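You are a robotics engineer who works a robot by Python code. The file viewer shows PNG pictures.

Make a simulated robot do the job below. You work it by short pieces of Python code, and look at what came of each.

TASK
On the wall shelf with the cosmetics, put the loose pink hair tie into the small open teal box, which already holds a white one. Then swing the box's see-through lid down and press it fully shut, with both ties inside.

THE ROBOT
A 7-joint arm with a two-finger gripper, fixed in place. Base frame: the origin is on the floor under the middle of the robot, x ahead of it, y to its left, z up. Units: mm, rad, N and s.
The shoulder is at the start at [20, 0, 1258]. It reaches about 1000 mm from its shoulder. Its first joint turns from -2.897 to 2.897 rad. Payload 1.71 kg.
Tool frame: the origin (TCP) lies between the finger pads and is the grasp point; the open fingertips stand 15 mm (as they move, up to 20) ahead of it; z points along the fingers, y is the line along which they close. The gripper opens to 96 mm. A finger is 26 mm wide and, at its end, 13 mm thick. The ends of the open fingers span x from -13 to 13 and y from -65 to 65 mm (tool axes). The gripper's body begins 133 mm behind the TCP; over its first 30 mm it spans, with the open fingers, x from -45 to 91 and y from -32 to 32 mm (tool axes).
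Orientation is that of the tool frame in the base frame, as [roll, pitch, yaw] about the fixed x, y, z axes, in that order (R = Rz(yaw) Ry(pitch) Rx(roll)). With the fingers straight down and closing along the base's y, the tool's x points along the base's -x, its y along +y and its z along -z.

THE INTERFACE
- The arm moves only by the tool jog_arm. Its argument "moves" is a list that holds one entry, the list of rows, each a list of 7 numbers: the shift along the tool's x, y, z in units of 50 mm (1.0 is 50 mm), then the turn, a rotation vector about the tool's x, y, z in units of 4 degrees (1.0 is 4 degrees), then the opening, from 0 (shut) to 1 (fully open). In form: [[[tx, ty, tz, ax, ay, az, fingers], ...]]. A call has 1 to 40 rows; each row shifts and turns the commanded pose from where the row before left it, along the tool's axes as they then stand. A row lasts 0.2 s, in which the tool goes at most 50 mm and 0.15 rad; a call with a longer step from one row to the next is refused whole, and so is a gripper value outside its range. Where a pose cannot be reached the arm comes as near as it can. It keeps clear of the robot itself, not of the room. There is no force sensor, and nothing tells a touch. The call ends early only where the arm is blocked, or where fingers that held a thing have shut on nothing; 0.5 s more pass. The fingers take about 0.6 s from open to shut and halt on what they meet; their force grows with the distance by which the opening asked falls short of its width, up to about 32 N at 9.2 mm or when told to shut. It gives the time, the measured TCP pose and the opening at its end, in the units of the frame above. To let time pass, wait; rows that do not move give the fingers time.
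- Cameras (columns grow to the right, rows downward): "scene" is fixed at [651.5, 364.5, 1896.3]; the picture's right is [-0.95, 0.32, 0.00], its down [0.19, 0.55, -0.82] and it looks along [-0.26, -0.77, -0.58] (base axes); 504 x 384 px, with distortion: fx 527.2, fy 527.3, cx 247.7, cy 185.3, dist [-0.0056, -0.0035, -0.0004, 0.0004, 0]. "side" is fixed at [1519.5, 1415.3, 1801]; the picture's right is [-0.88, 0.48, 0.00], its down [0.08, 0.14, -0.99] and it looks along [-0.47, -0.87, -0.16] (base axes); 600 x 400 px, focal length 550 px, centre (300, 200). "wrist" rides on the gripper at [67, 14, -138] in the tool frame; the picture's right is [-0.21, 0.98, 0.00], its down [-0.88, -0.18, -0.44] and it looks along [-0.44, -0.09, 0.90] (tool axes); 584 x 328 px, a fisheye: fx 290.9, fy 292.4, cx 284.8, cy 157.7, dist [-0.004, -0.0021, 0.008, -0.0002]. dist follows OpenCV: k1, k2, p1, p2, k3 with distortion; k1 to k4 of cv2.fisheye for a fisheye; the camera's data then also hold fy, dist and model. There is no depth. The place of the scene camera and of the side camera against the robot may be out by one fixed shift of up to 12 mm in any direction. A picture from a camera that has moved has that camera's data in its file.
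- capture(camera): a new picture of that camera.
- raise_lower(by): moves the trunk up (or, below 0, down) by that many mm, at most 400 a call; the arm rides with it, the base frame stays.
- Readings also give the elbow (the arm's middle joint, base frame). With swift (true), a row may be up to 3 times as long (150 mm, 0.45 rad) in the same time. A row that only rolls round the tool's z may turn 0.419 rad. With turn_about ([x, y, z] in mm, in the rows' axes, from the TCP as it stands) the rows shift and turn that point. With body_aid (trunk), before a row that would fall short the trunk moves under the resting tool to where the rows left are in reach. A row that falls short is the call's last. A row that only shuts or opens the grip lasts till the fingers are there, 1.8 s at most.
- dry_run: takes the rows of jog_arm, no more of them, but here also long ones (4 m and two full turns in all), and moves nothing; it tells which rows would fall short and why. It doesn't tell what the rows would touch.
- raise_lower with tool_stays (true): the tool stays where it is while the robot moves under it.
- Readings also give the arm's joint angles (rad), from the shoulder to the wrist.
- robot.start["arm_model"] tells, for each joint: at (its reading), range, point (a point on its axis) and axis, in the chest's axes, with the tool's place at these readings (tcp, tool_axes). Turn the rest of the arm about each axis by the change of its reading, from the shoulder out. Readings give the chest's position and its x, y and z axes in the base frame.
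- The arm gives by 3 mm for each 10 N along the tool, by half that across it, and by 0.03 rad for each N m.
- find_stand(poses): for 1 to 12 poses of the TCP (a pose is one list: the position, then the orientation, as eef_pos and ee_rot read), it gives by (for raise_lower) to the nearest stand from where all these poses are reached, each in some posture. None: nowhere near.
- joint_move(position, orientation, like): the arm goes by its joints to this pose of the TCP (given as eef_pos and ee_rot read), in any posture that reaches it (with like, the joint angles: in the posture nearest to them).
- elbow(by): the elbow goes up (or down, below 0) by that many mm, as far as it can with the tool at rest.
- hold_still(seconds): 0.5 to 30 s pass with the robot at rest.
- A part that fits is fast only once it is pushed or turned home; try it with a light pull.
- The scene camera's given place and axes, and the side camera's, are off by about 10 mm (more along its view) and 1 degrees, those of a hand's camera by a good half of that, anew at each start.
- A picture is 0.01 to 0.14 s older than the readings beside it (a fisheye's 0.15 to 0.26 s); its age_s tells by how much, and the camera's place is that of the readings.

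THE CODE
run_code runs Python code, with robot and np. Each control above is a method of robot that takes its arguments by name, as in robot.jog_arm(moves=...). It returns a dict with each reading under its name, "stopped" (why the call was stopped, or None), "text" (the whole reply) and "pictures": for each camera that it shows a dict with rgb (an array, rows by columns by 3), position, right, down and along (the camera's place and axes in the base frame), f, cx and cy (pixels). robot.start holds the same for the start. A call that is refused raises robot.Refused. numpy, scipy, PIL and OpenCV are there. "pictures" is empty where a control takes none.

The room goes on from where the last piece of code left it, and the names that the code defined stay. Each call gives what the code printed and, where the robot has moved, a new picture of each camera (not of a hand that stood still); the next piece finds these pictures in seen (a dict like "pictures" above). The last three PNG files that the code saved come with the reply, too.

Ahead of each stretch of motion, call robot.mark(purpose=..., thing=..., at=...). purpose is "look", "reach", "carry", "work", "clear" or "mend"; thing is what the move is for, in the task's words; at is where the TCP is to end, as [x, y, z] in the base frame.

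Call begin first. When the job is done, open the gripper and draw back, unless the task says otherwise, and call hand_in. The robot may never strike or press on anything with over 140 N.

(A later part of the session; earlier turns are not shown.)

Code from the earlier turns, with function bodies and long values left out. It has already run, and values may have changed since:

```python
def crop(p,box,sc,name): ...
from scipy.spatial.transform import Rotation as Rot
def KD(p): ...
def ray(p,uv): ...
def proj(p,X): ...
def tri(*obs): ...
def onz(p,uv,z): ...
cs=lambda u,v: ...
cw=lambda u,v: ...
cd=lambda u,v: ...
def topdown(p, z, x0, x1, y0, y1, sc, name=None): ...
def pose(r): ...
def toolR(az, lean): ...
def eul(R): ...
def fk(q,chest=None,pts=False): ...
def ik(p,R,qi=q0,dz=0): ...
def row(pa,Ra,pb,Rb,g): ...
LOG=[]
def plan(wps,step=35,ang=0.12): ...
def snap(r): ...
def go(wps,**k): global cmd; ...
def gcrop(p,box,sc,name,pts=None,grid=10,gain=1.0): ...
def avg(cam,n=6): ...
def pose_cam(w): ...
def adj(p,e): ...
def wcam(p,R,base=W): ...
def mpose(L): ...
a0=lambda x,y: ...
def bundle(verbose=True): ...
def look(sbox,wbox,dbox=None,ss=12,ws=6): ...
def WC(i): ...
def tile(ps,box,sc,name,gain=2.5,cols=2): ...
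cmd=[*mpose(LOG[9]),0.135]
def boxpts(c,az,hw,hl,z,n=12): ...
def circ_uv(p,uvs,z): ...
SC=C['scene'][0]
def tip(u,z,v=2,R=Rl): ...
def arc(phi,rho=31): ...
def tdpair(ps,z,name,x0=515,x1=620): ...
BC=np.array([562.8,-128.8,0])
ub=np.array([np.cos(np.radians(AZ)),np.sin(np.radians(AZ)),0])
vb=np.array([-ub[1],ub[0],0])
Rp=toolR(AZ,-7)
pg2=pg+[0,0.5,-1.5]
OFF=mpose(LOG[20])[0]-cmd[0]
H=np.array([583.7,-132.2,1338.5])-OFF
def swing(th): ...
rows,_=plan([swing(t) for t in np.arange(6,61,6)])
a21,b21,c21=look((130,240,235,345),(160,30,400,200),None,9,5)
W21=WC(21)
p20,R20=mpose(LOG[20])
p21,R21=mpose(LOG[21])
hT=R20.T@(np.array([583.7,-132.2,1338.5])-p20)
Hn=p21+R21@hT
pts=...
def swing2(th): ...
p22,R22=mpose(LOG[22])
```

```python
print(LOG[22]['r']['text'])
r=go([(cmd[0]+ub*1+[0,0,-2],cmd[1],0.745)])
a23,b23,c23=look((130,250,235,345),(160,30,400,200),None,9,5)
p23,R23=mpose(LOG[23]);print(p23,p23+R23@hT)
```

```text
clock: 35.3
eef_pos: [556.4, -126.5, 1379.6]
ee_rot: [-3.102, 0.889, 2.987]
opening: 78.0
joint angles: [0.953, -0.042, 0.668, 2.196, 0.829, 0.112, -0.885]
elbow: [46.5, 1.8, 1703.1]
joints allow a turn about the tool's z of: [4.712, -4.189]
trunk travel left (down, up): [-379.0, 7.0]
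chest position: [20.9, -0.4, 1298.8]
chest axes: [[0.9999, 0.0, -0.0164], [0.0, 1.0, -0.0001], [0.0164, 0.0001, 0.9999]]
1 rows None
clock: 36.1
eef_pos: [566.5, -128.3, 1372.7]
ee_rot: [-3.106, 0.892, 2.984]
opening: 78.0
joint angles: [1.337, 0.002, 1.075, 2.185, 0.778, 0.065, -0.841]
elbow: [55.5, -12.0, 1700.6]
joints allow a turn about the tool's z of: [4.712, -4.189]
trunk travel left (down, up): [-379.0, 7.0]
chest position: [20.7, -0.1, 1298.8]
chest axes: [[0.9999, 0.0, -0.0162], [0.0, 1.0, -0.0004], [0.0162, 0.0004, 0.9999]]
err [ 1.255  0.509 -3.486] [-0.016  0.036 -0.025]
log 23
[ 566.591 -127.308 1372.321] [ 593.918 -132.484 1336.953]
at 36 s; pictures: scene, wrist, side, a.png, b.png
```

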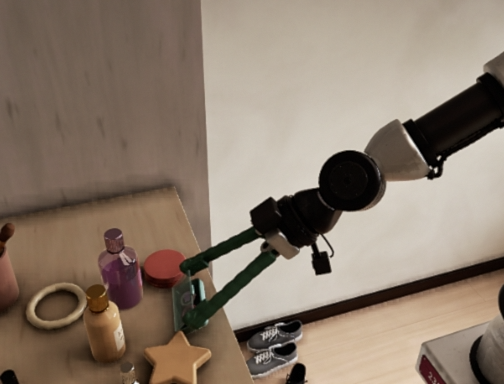

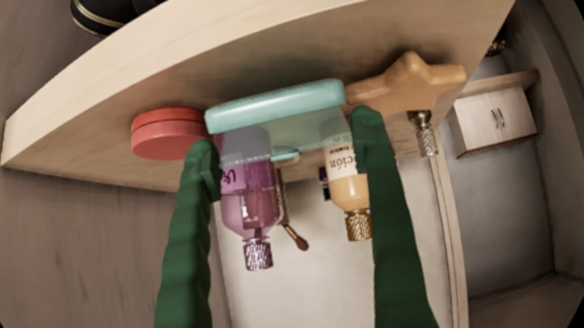

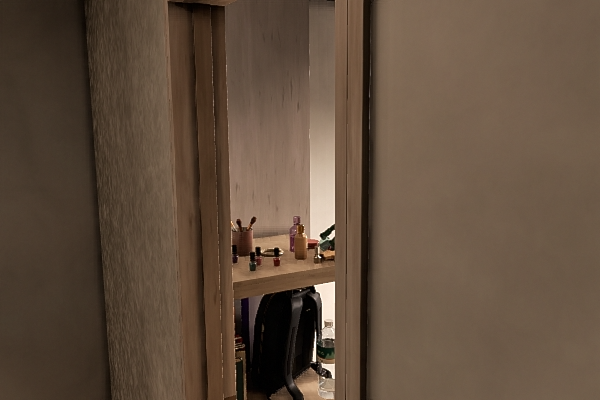

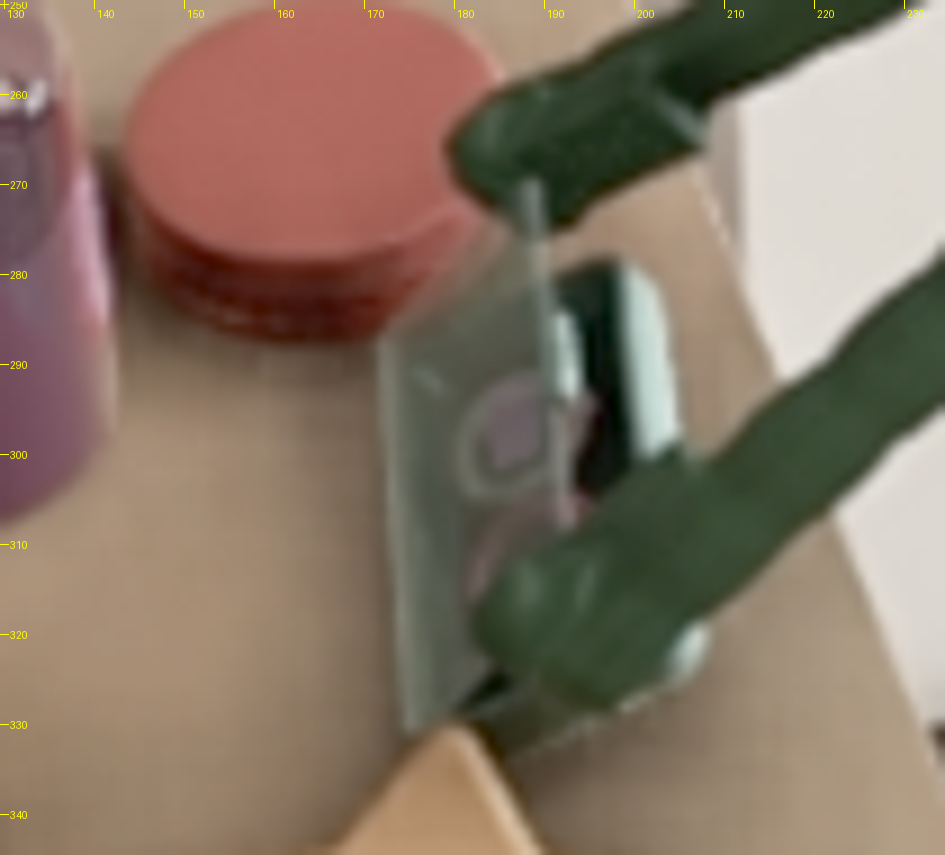

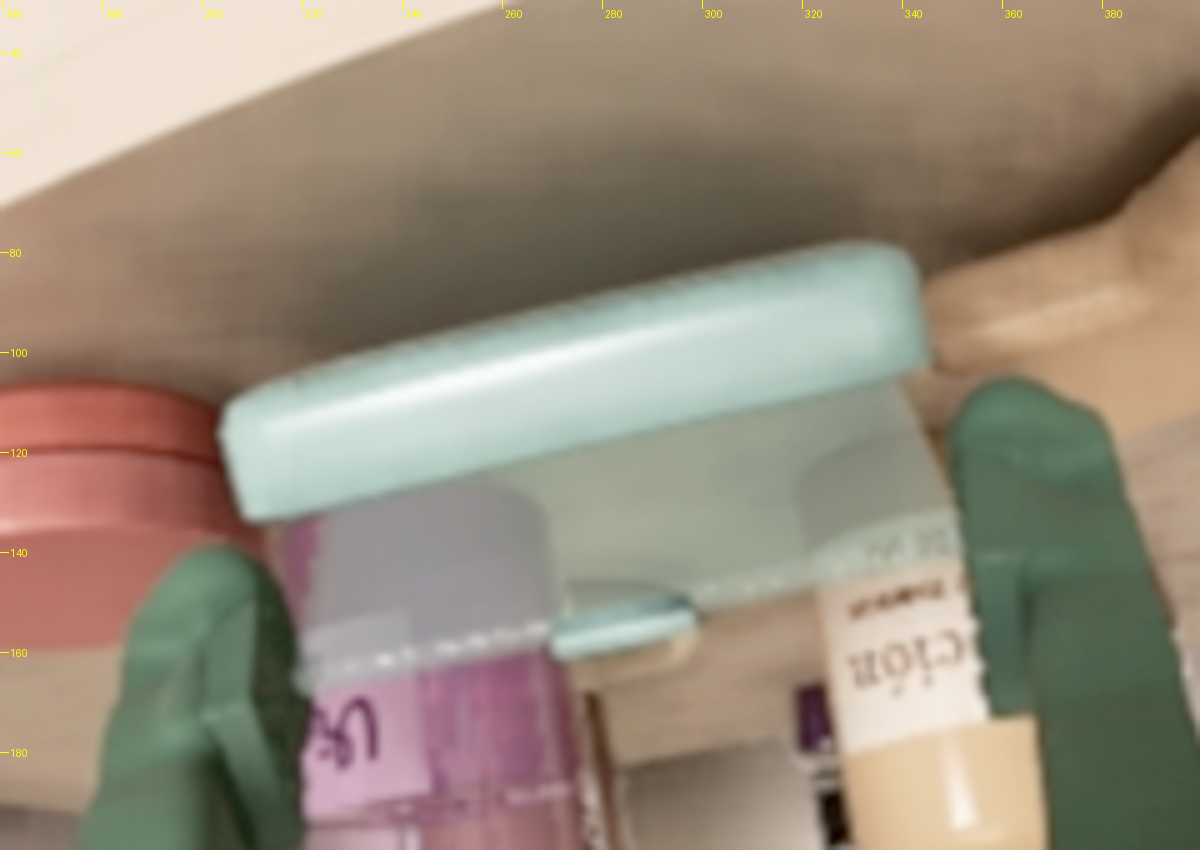

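```python
robot.mark(purpose='clear',thing="box's see-through lid",at=[float(x) for x in p23])
r=go([(cmd[0],cmd[1],0.80),(cmd[0],cmd[1],0.84),(cmd[0]+[0,0,2],cmd[1],0.93)])
a24,b24,c24=look((130,250,235,345),(160,30,400,200),None,9,5)
print(mpose(LOG[24])[0])
```

```text
3 rows None
clock: 37.8
eef_pos: [567.3, -128.7, 1373.0]
ee_rot: [-3.106, 0.894, 2.984]
opening: 88.6
joint angles: [1.337, 0.0, 1.075, 2.183, 0.784, 0.066, -0.845]
elbow: [55.5, -9.4, 1704.9]
joints allow a turn about the tool's z of: [4.712, -4.189]
trunk travel left (down, up): [-379.0, 7.0]
chest position: [21.1, -0.5, 1298.8]
chest axes: [[0.9999, 0.0, -0.0166], [0.0, 1.0, -0.0001], [0.0166, 0.0001, 0.9999]]
err [ 2.055  0.109 -5.186] [-0.017  0.034 -0.025]
log 24
[ 567.335 -128.062 1373.077]
at 38 s; pictures: scene, wrist, side, a.png, b.png
```

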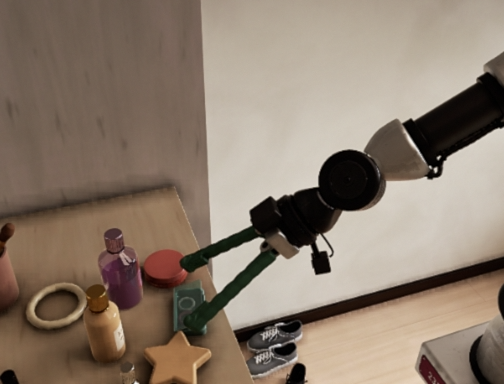

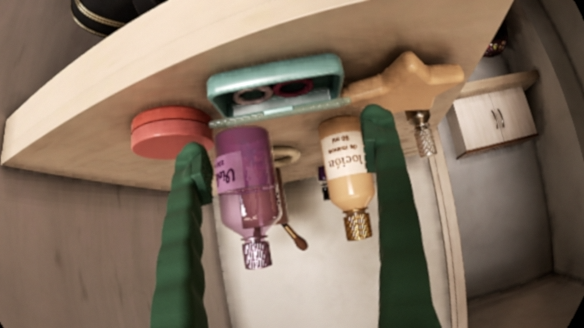

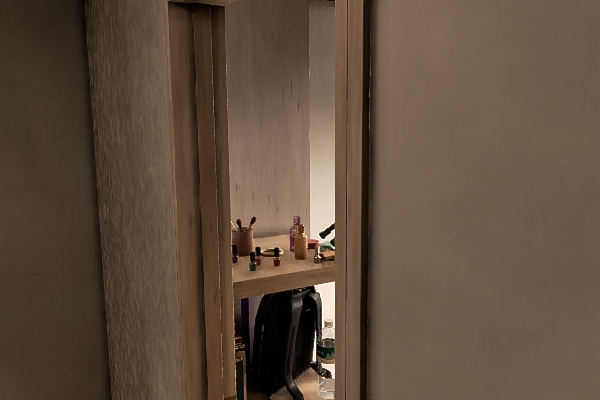

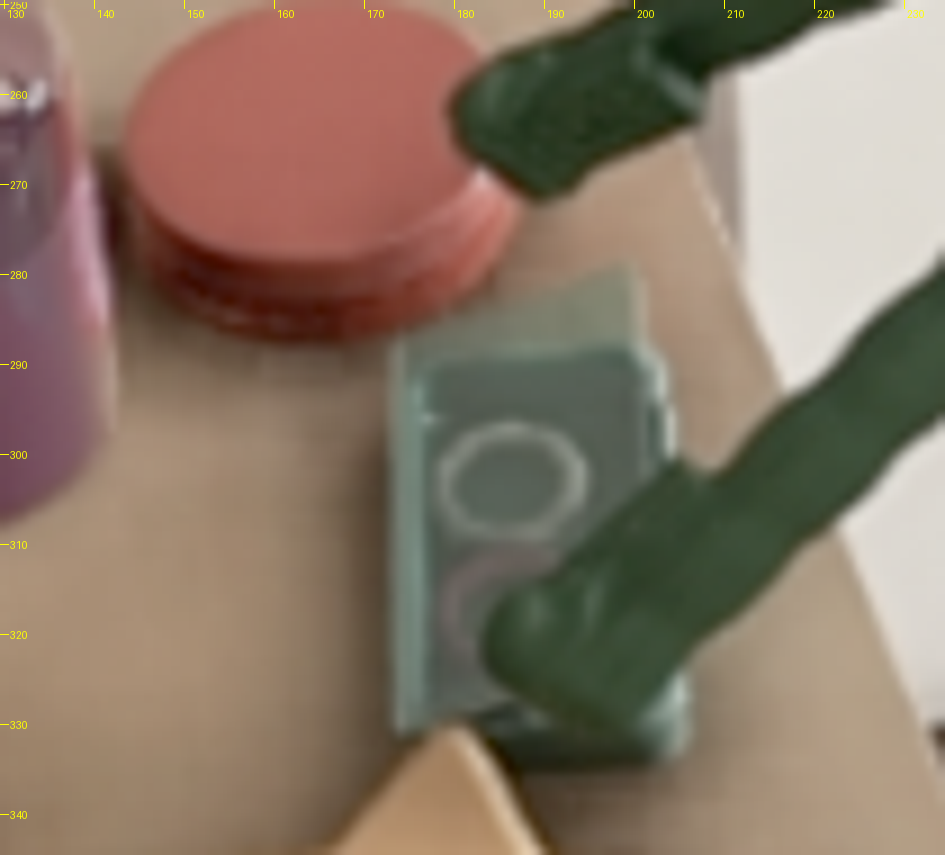

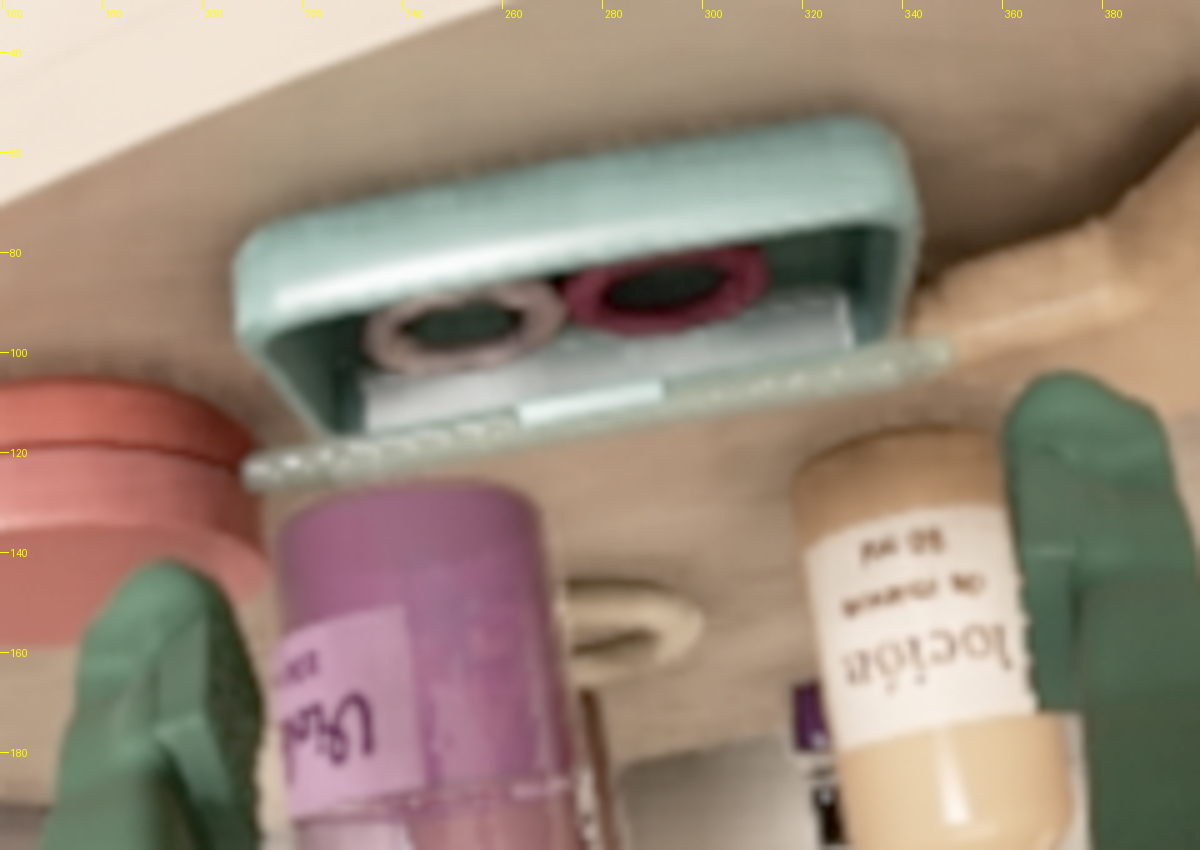

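```python
W24=WC(24)
print('far top',tri((W24,b24(245,475)),(SC,a24(633,263))),'tab',tri((W24,b24(592,403)),(SC,a24(662,415))))
hs=[onz(SC,a24(*uv),1339.5) for uv in[(390,340),(398,735)]];print(hs)
d=hs[1]-hs[0];AZ=-np.degrees(np.arctan2(d[0],d[1]));ub=np.array([np.cos(np.radians(AZ)),np.sin(np.radians(AZ)),0]);vb=np.array([-ub[1],ub[0],0])
BC=(hs[0]+hs[1])/2-21.5*ub;BC[2]=0;print(AZ,BC)
cmd=[*mpose(LOG[24]),0.93];OFF=np.zeros(3);Rq=toolR(AZ,20)
robot.mark(purpose='reach',thing="box's see-through lid",at=[float(x) for x in tip(-11,1371,0,Rq)])
r=go([(cmd[0]+[-1,0,12],toolR(-10,45),0.9),(tip(-9,1377,0,toolR(AZ,32)),toolR(AZ,32),0.4),(tip(-11,1371,0,Rq),Rq,0)])
a25,b25,c25=look((140,260,235,345),(160,50,400,220),None,10,5)
print(mpose(LOG[25])[0])
```

```text
far top (array([ 548.655, -162.016, 1352.609]), [0.3, 0.3]) tab (array([ 553.111, -124.836, 1354.864]), [2.1, 2.1])
[array([ 587.003, -171.055, 1339.5  ]), array([ 602.734,  -93.506, 1339.5  ])]
-11.467470895704775 [ 573.798 -128.006    0.   ]
5 rows None
clock: 39.6
eef_pos: [561.0, -129.0, 1387.1]
ee_rot: [3.127, 0.393, 2.961]
opening: 0.1
joint angles: [0.686, 0.164, 0.482, 1.714, -0.051, 0.874, -0.024]
elbow: [108.3, -52.3, 1692.0]
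joints allow a turn about the tool's z of: [3.142, -3.84]
trunk travel left (down, up): [-379.0, 7.0]
chest position: [20.8, -0.4, 1298.6]
chest axes: [[0.9999, 0.0, -0.0164], [0.0, 1.0, -0.0002], [0.0164, 0.0002, 0.9999]]
err [-4.399 -2.698  0.849] [ 0.005 -0.046  0.025]
log 25
[ 560.953 -128.077 1386.968]
at 40 s; pictures: scene, wrist, side, a.png, b.png
```

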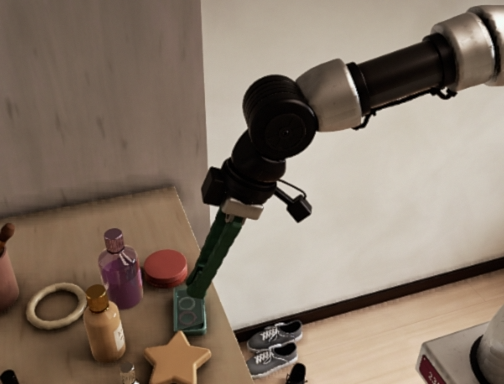

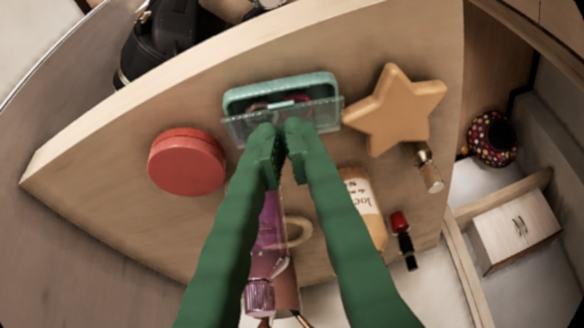

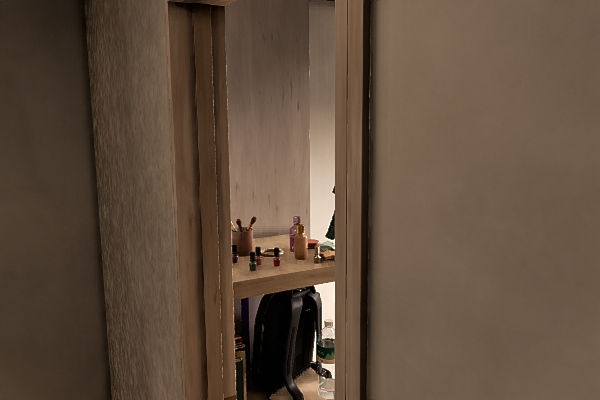

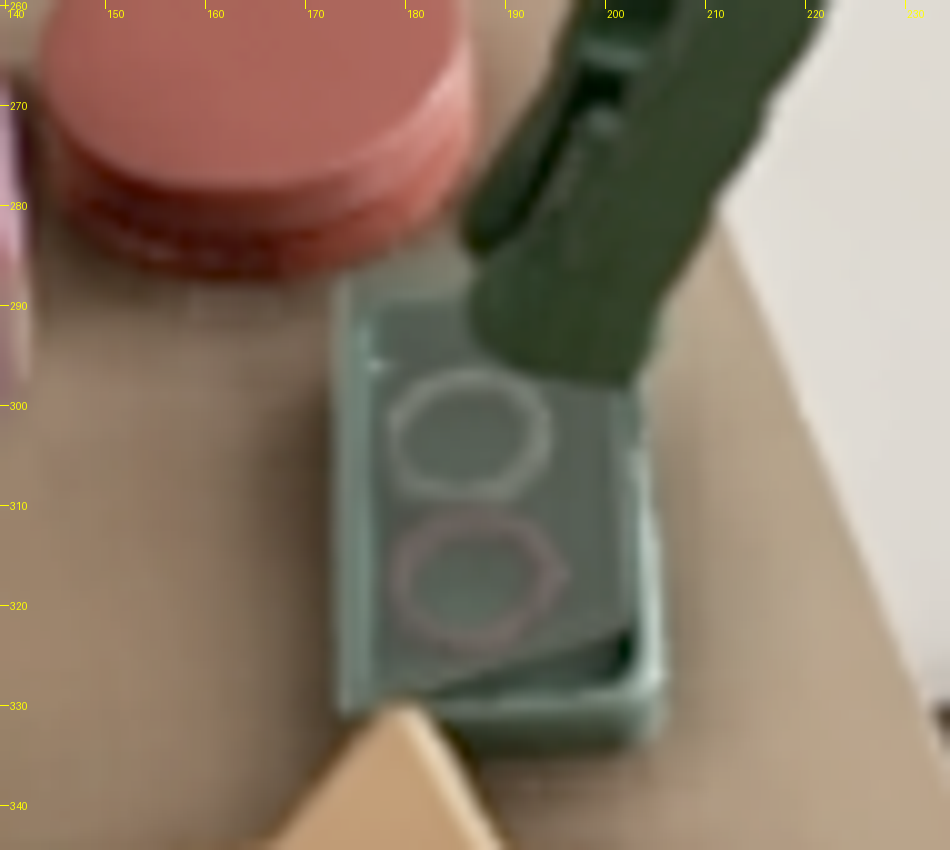

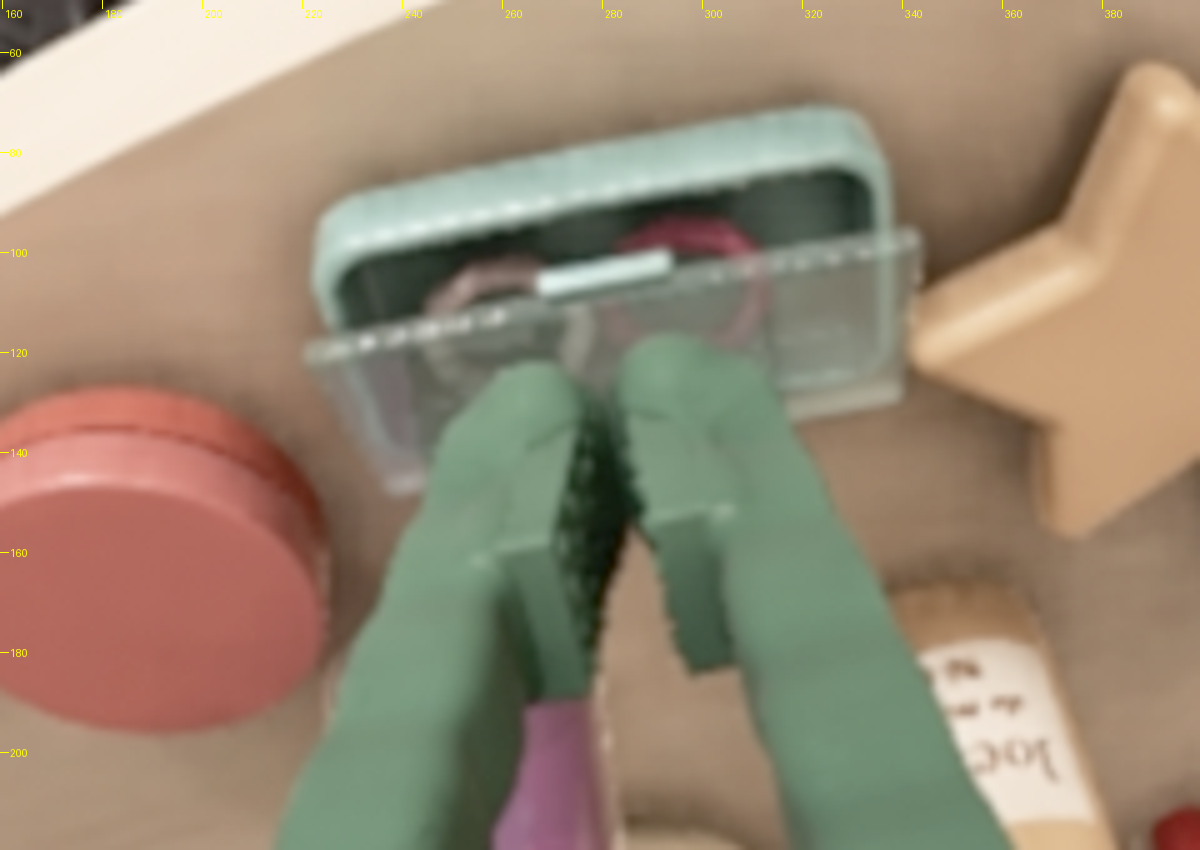

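```python
cmd=[*mpose(LOG[25]),0];Rq=cmd[1]
W25=WC(25);S25=dict(SC);S25['rgb']=LOG[25]['pics']['scene']['rgb']
def sph(i):
    p,R=mpose(LOG[i]);c=p+R@np.array([7.5,0,13.5]);return np.array([(c-BC)@ub,(c-BC)@vb,c[2]])
print(sph(25))
robot.mark(purpose='work',thing="box's see-through lid",at=[float(x) for x in tip(-12,1347,0,Rq)])
r=go([(tip(-10,1360,0,Rq),Rq,0),(tip(-11,1353,0,Rq),Rq,0),(tip(-12,1348,0,Rq),Rq,0),(tip(-12,1343,0,Rq),Rq,0,2.6)])
a26,b26,c26=look((140,260,235,345),(160,50,400,220),(300,225,345,275),10,5)
print(sph(26))
```

```text
[ -14.341   -2.452 1371.627]
5 rows None
clock: 41.0
eef_pos: [565.2, -125.1, 1361.8]
ee_rot: [3.128, 0.397, 2.962]
opening: 0.1
joint angles: [0.67, 0.185, 0.478, 1.766, -0.072, 0.798, -0.003]
elbow: [117.8, -51.9, 1688.4]
joints allow a turn about the tool's z of: [3.142, -3.84]
trunk travel left (down, up): [-379.0, 7.0]
chest position: [20.8, -0.3, 1298.7]
chest axes: [[0.9999, 0.0, -0.0163], [0.0, 1.0, -0.0002], [0.0163, 0.0002, 0.9999]]
err [1.465 1.039 3.459] [-0.002 -0.004 -0.001]
log 26
[ -11.12     2.257 1346.049]
at 41 s; pictures: scene, wrist, side, a.png, b.png, c.png
```

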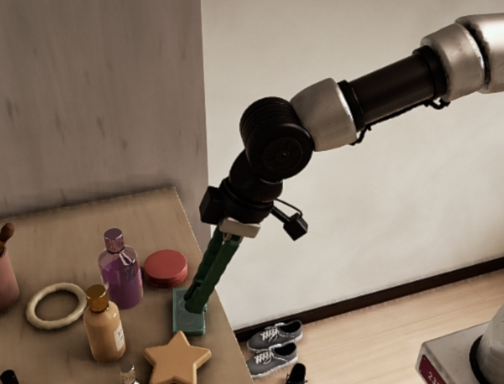

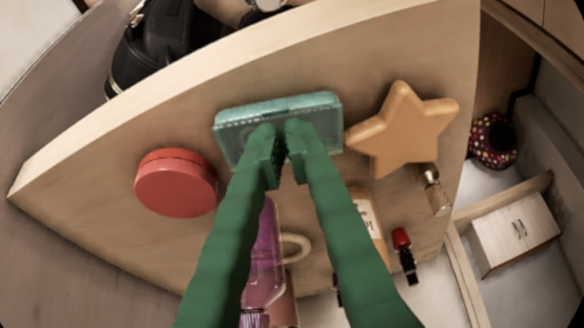

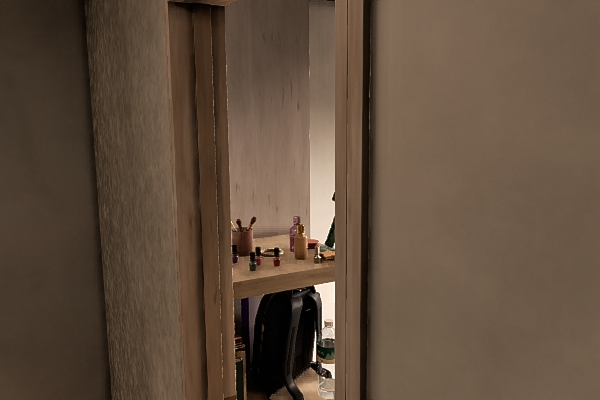

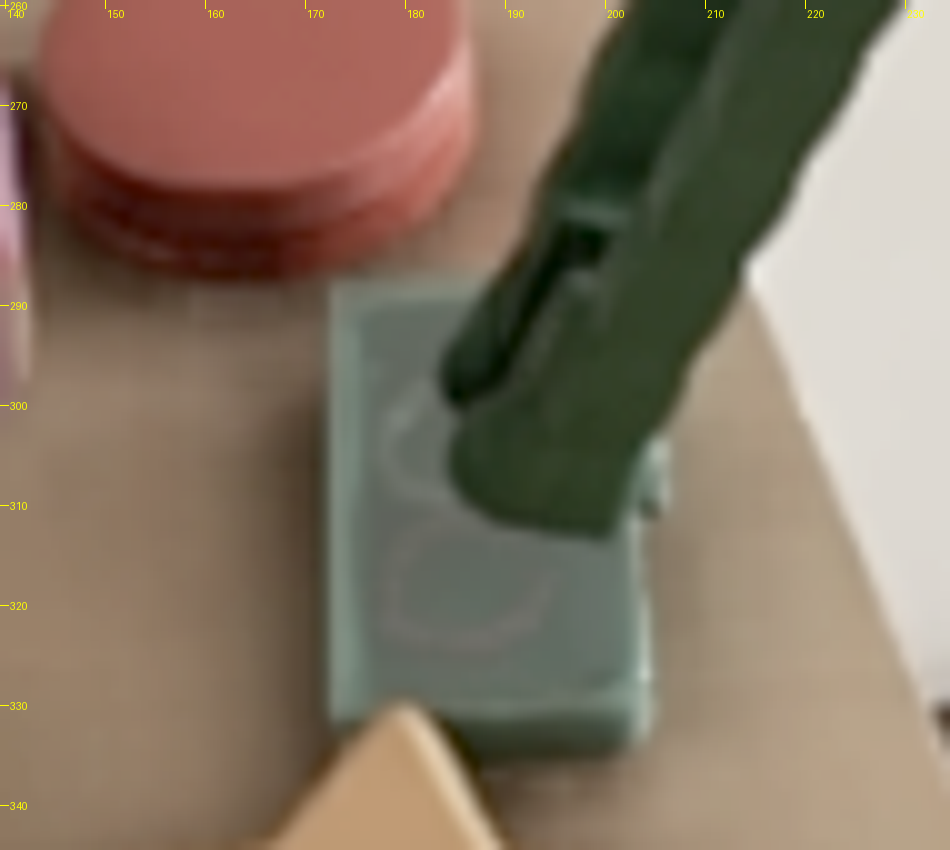

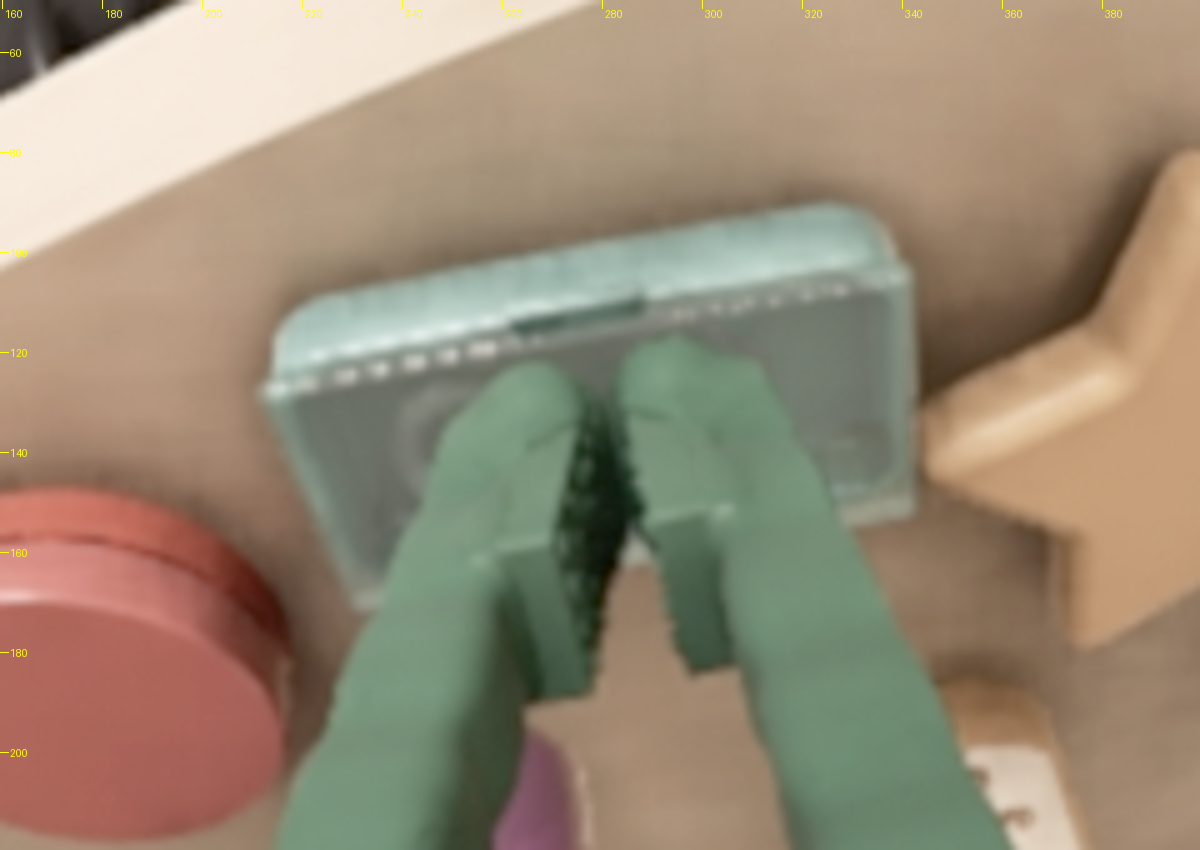

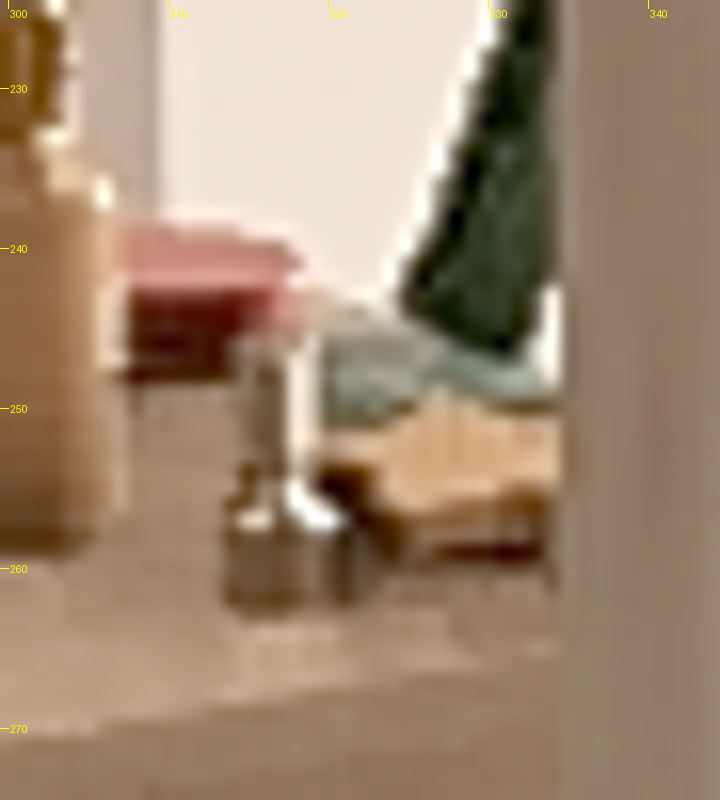

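```python
r=go([(tip(-12,1339.5,0,Rq),Rq,0,2)])
a27,b27,c27=look((140,260,235,345),(160,50,400,220),None,10,5)
print(sph(27))
```

```text
2 rows None
clock: 41.7
eef_pos: [565.0, -125.0, 1361.6]
ee_rot: [3.128, 0.402, 2.964]
opening: 0.1
joint angles: [0.667, 0.187, 0.476, 1.768, -0.075, 0.794, 0.002]
elbow: [115.6, -51.6, 1690.3]
joints allow a turn about the tool's z of: [3.142, -3.84]
trunk travel left (down, up): [-379.0, 7.0]
chest position: [19.3, 0.0, 1300.0]
chest axes: [[0.9999, 0.0, -0.0155], [0.0, 1.0, -0.0001], [0.0155, 0.0001, 0.9999]]
err [1.265 1.139 6.759] [-0.003 -0.009  0.001]
log 27
[ -11.152    1.572 1346.117]
at 42 s; pictures: scene, wrist, side, a.png, b.png
```

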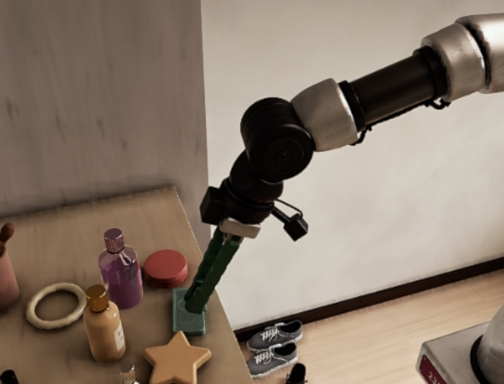

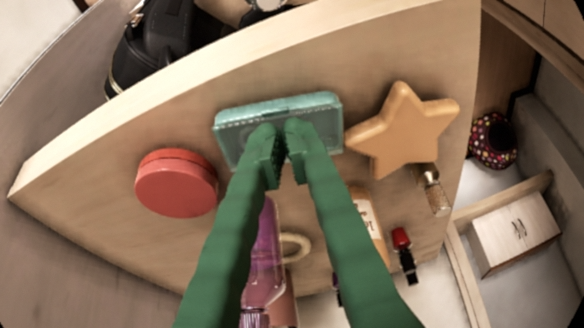

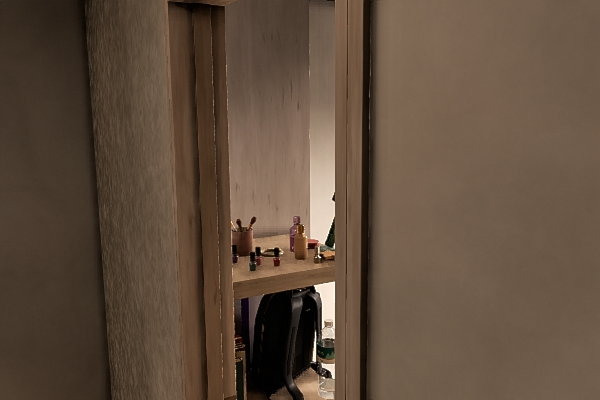

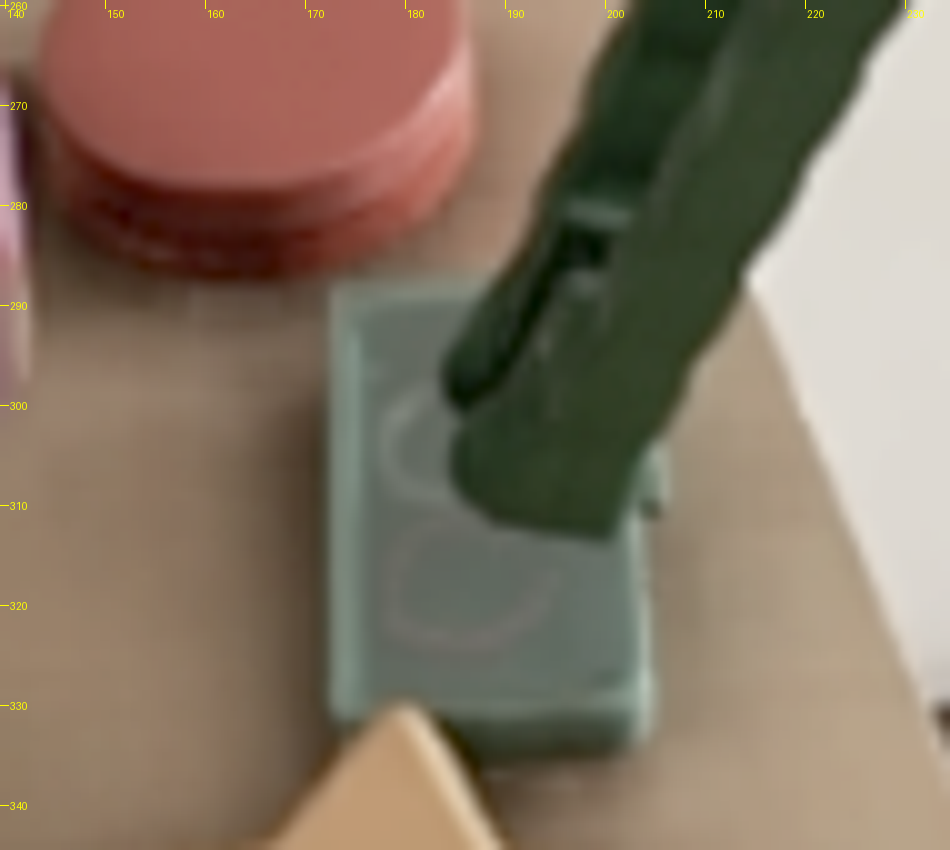

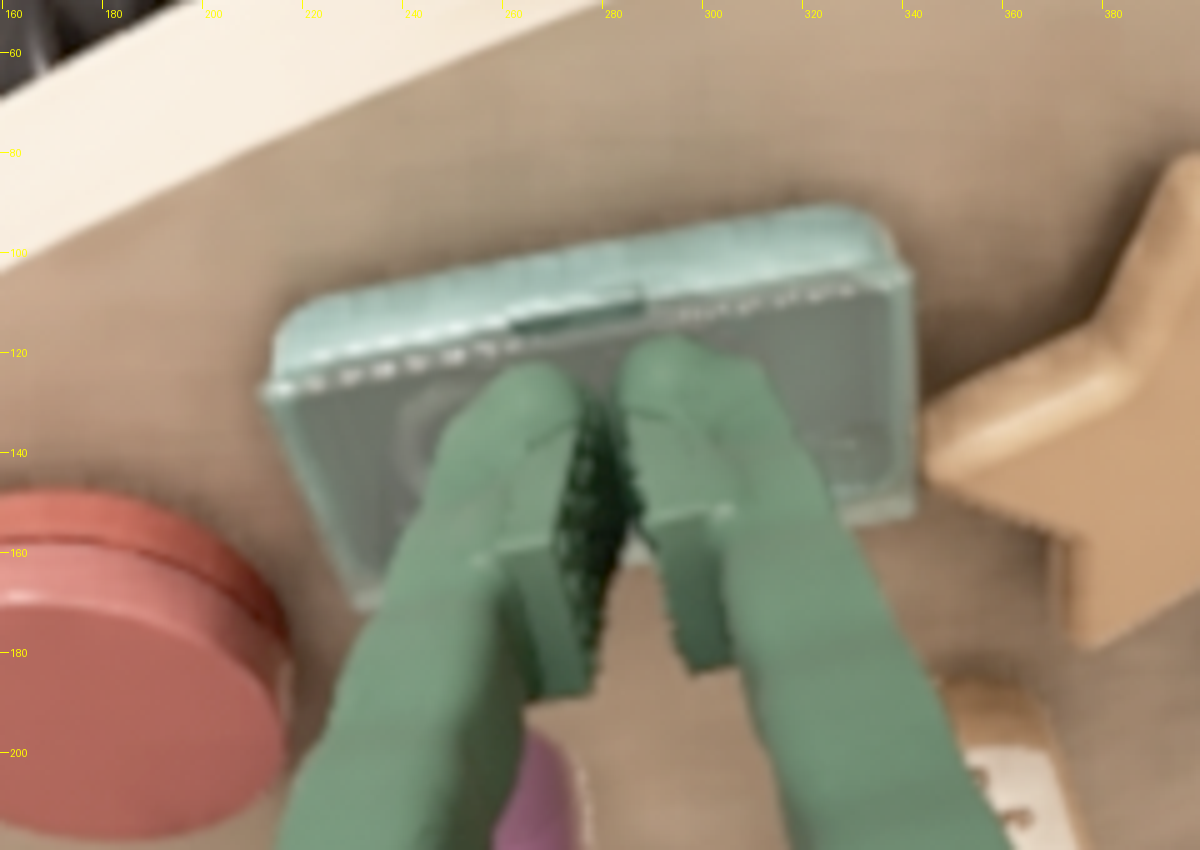

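```python
robot.mark(purpose='clear',thing='teal box',at=[505,-118,1445])
r=go([(tip(-12,1355,0,Rq),Rq,0,8),(tip(-22,1385,0,Rq),Rq,0.35),((505,-118,1445),Rq,1.0)])
a28,b28,c28=look((140,260,235,345),(220,90,370,200),None,10,7)
tile([LOG[0]['pics']['scene'],LOG[28]['pics']['scene']],(0,170,270,384),3,'c.png',gain=1.3)
```

```text
5 rows None
clock: 43.9
eef_pos: [503.0, -117.1, 1445.8]
ee_rot: [3.122, 0.396, 2.958]
opening: 95.8
joint angles: [0.728, -0.016, 0.438, 1.738, 0.084, 1.011, -0.138]
elbow: [55.9, -6.4, 1702.9]
joints allow a turn about the tool's z of: [2.967, -2.967]
trunk travel left (down, up): [-379.0, 7.0]
chest position: [22.4, 0.7, 1297.9]
chest axes: [[0.9999, 0.0, -0.0163], [0.0, 1.0, -0.0001], [0.0163, 0.0001, 0.9999]]
err [-2.   0.9  0.8] [ 0.003 -0.004 -0.003]
log 28
at 44 s; pictures: scene, wrist, side, b.png, t.png, c.png
```

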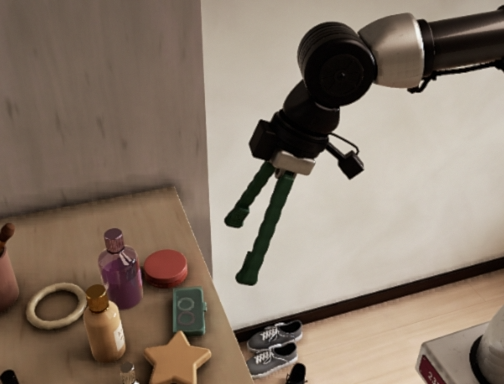

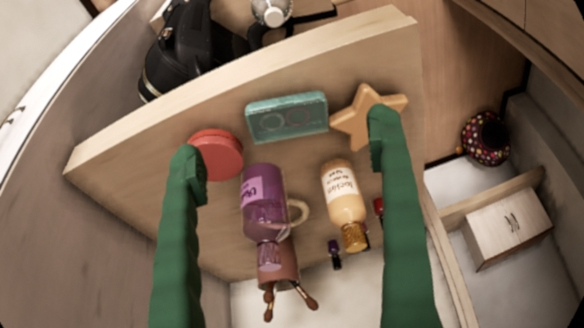

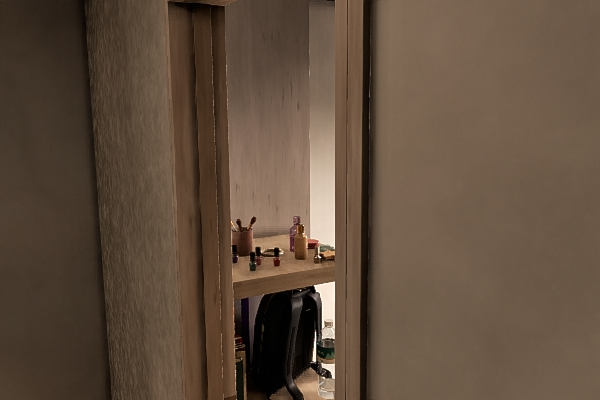

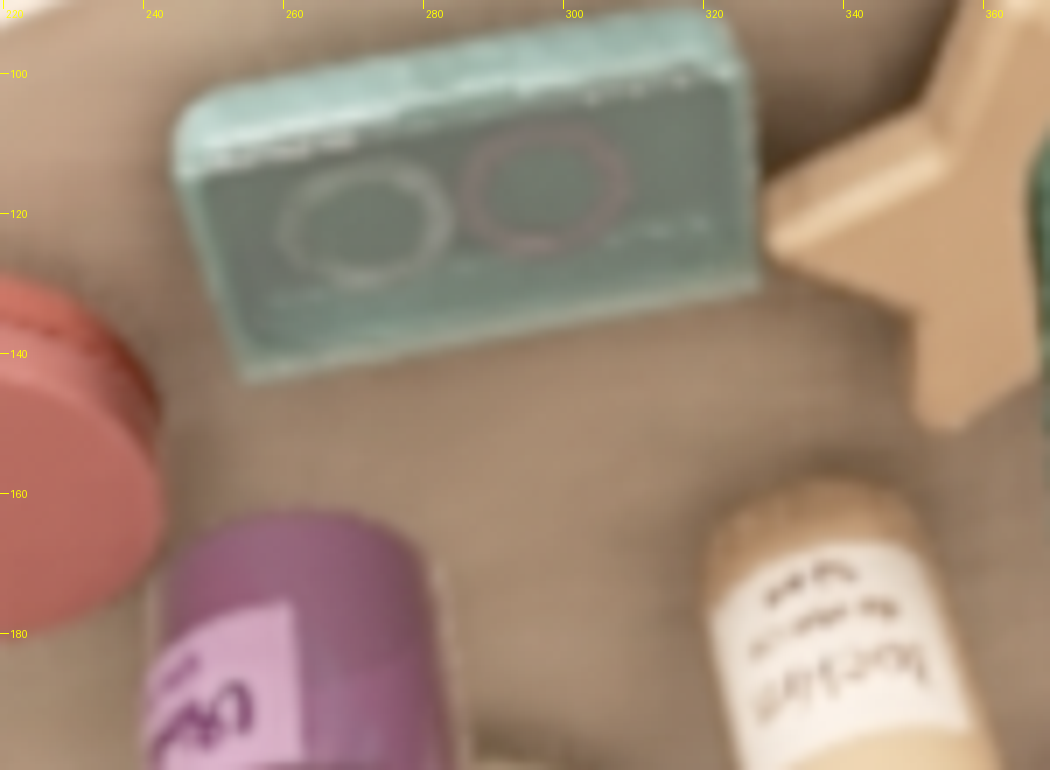

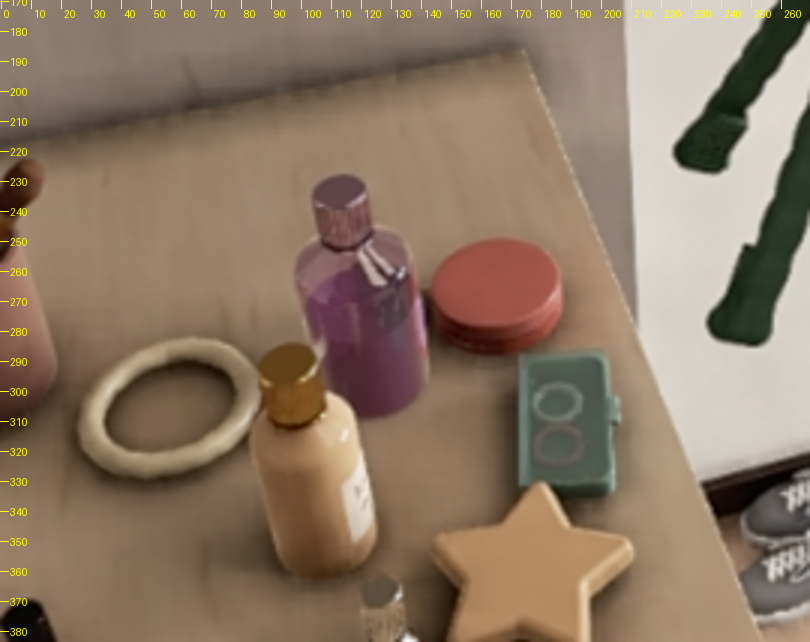

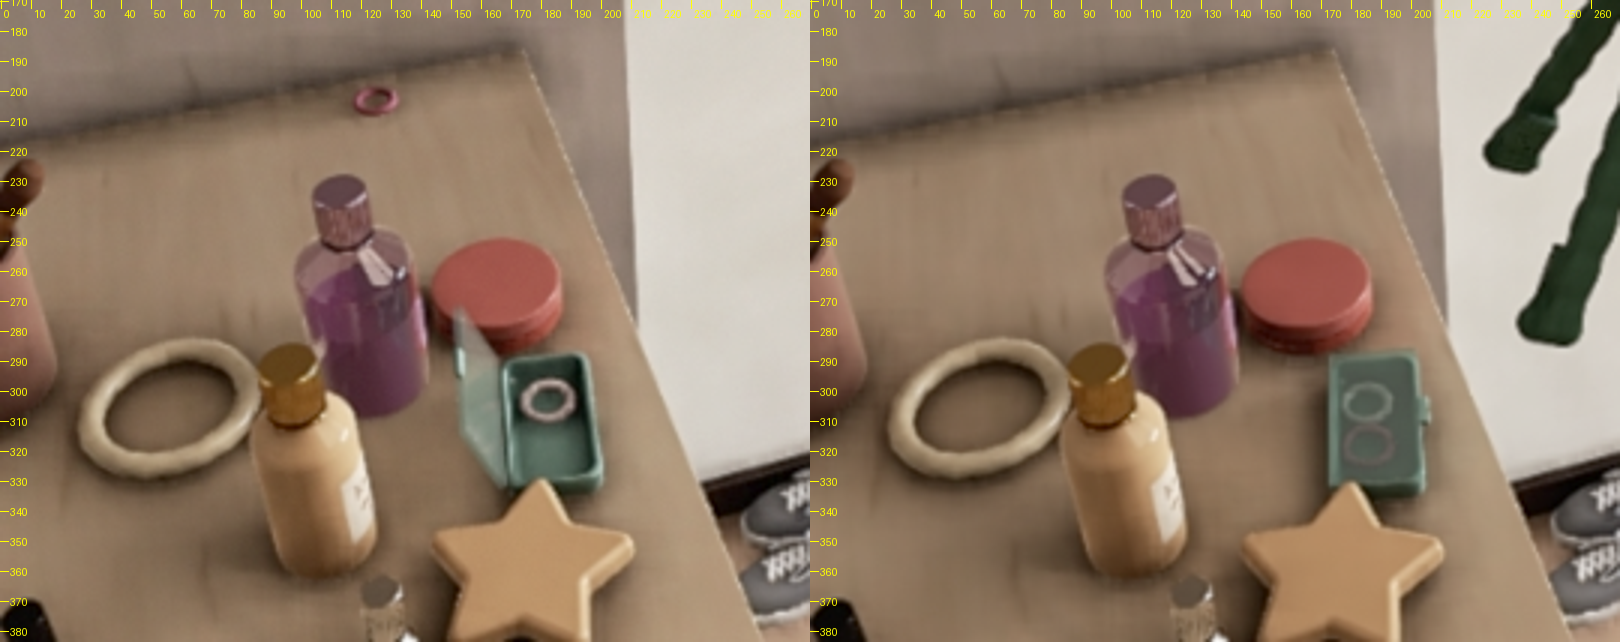

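```python
tile([LOG[27]['pics']['scene'],LOG[28]['pics']['scene']],(165,280,215,342),13,'a.png',gain=1.5)
W28=WC(28)
for n,a,b in[('front far',(176,176),(201.3,287.3)),('front near',(748,66),(204.7,329.5)),('rear far',(243,383),(172.5,287.5)),('rear near',(760,289),(172.5,331))]:
    print(n,tri((W28,b28(*a)),(SC,b)))
```

```text
front far (array([ 548.232, -160.221, 1338.183]), [0.8, 0.8])
front near (array([ 563.702,  -84.026, 1339.359]), [0.7, 0.7])
rear far (array([ 587.473, -169.453, 1340.146]), [0.5, 0.5])
rear near (array([ 604.219,  -93.781, 1340.014]), [0.1, 0.1])
at 44 s; pictures: t.png, a.png
```

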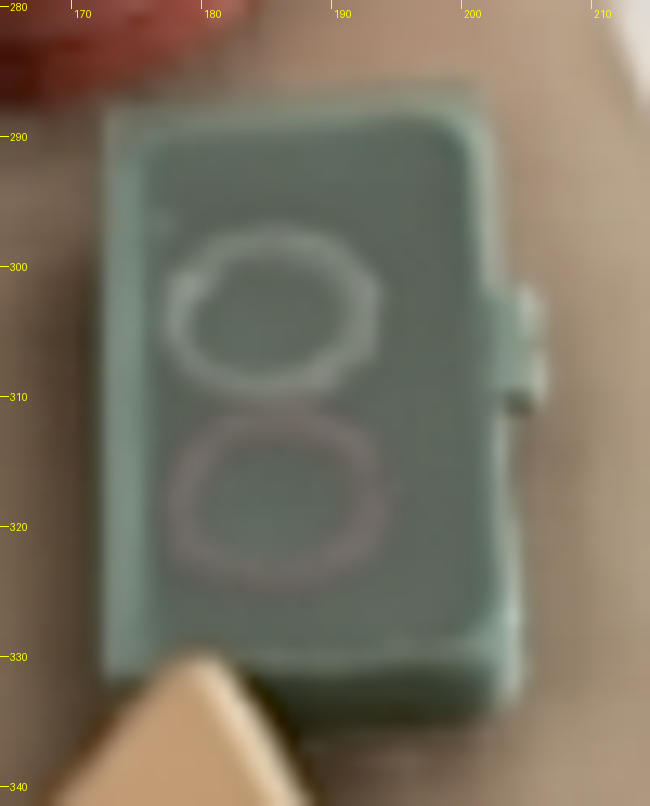

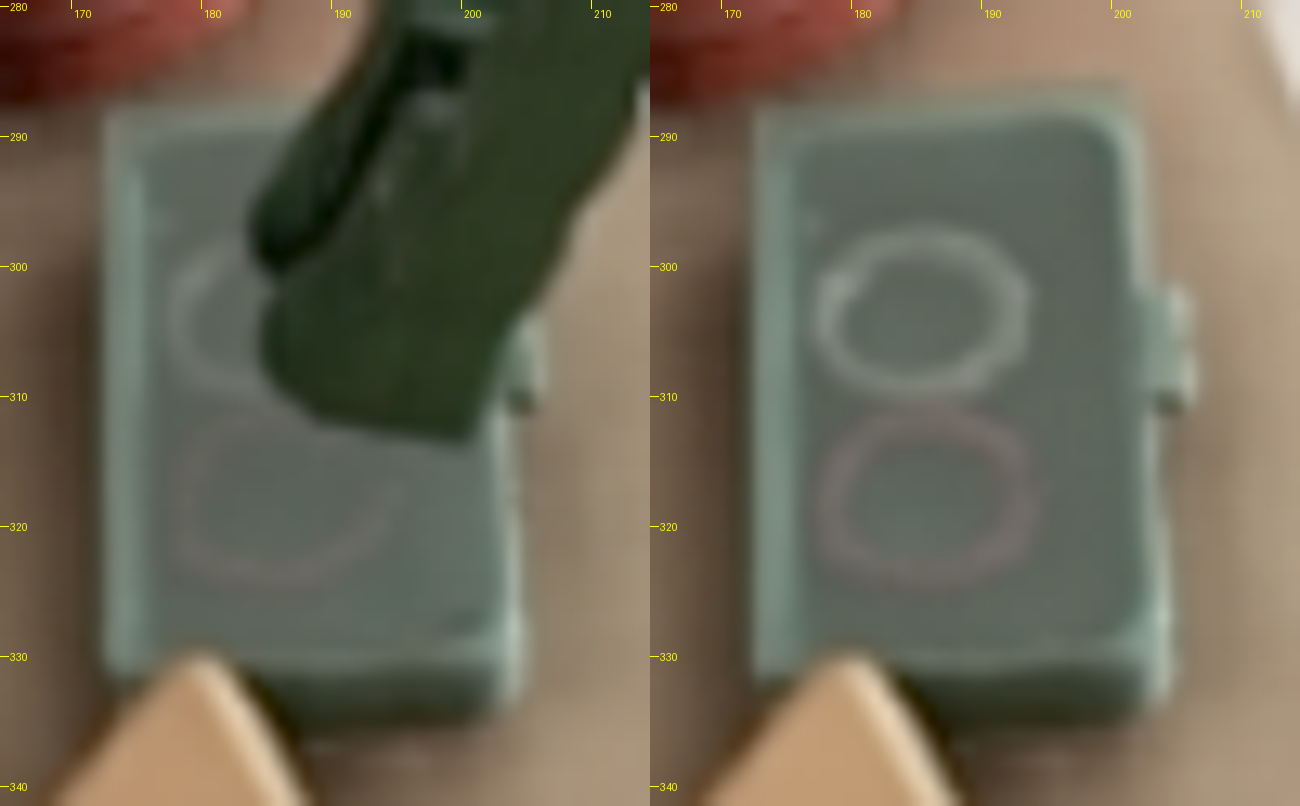

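Request:
hand_in()

```text
Handed in.
```

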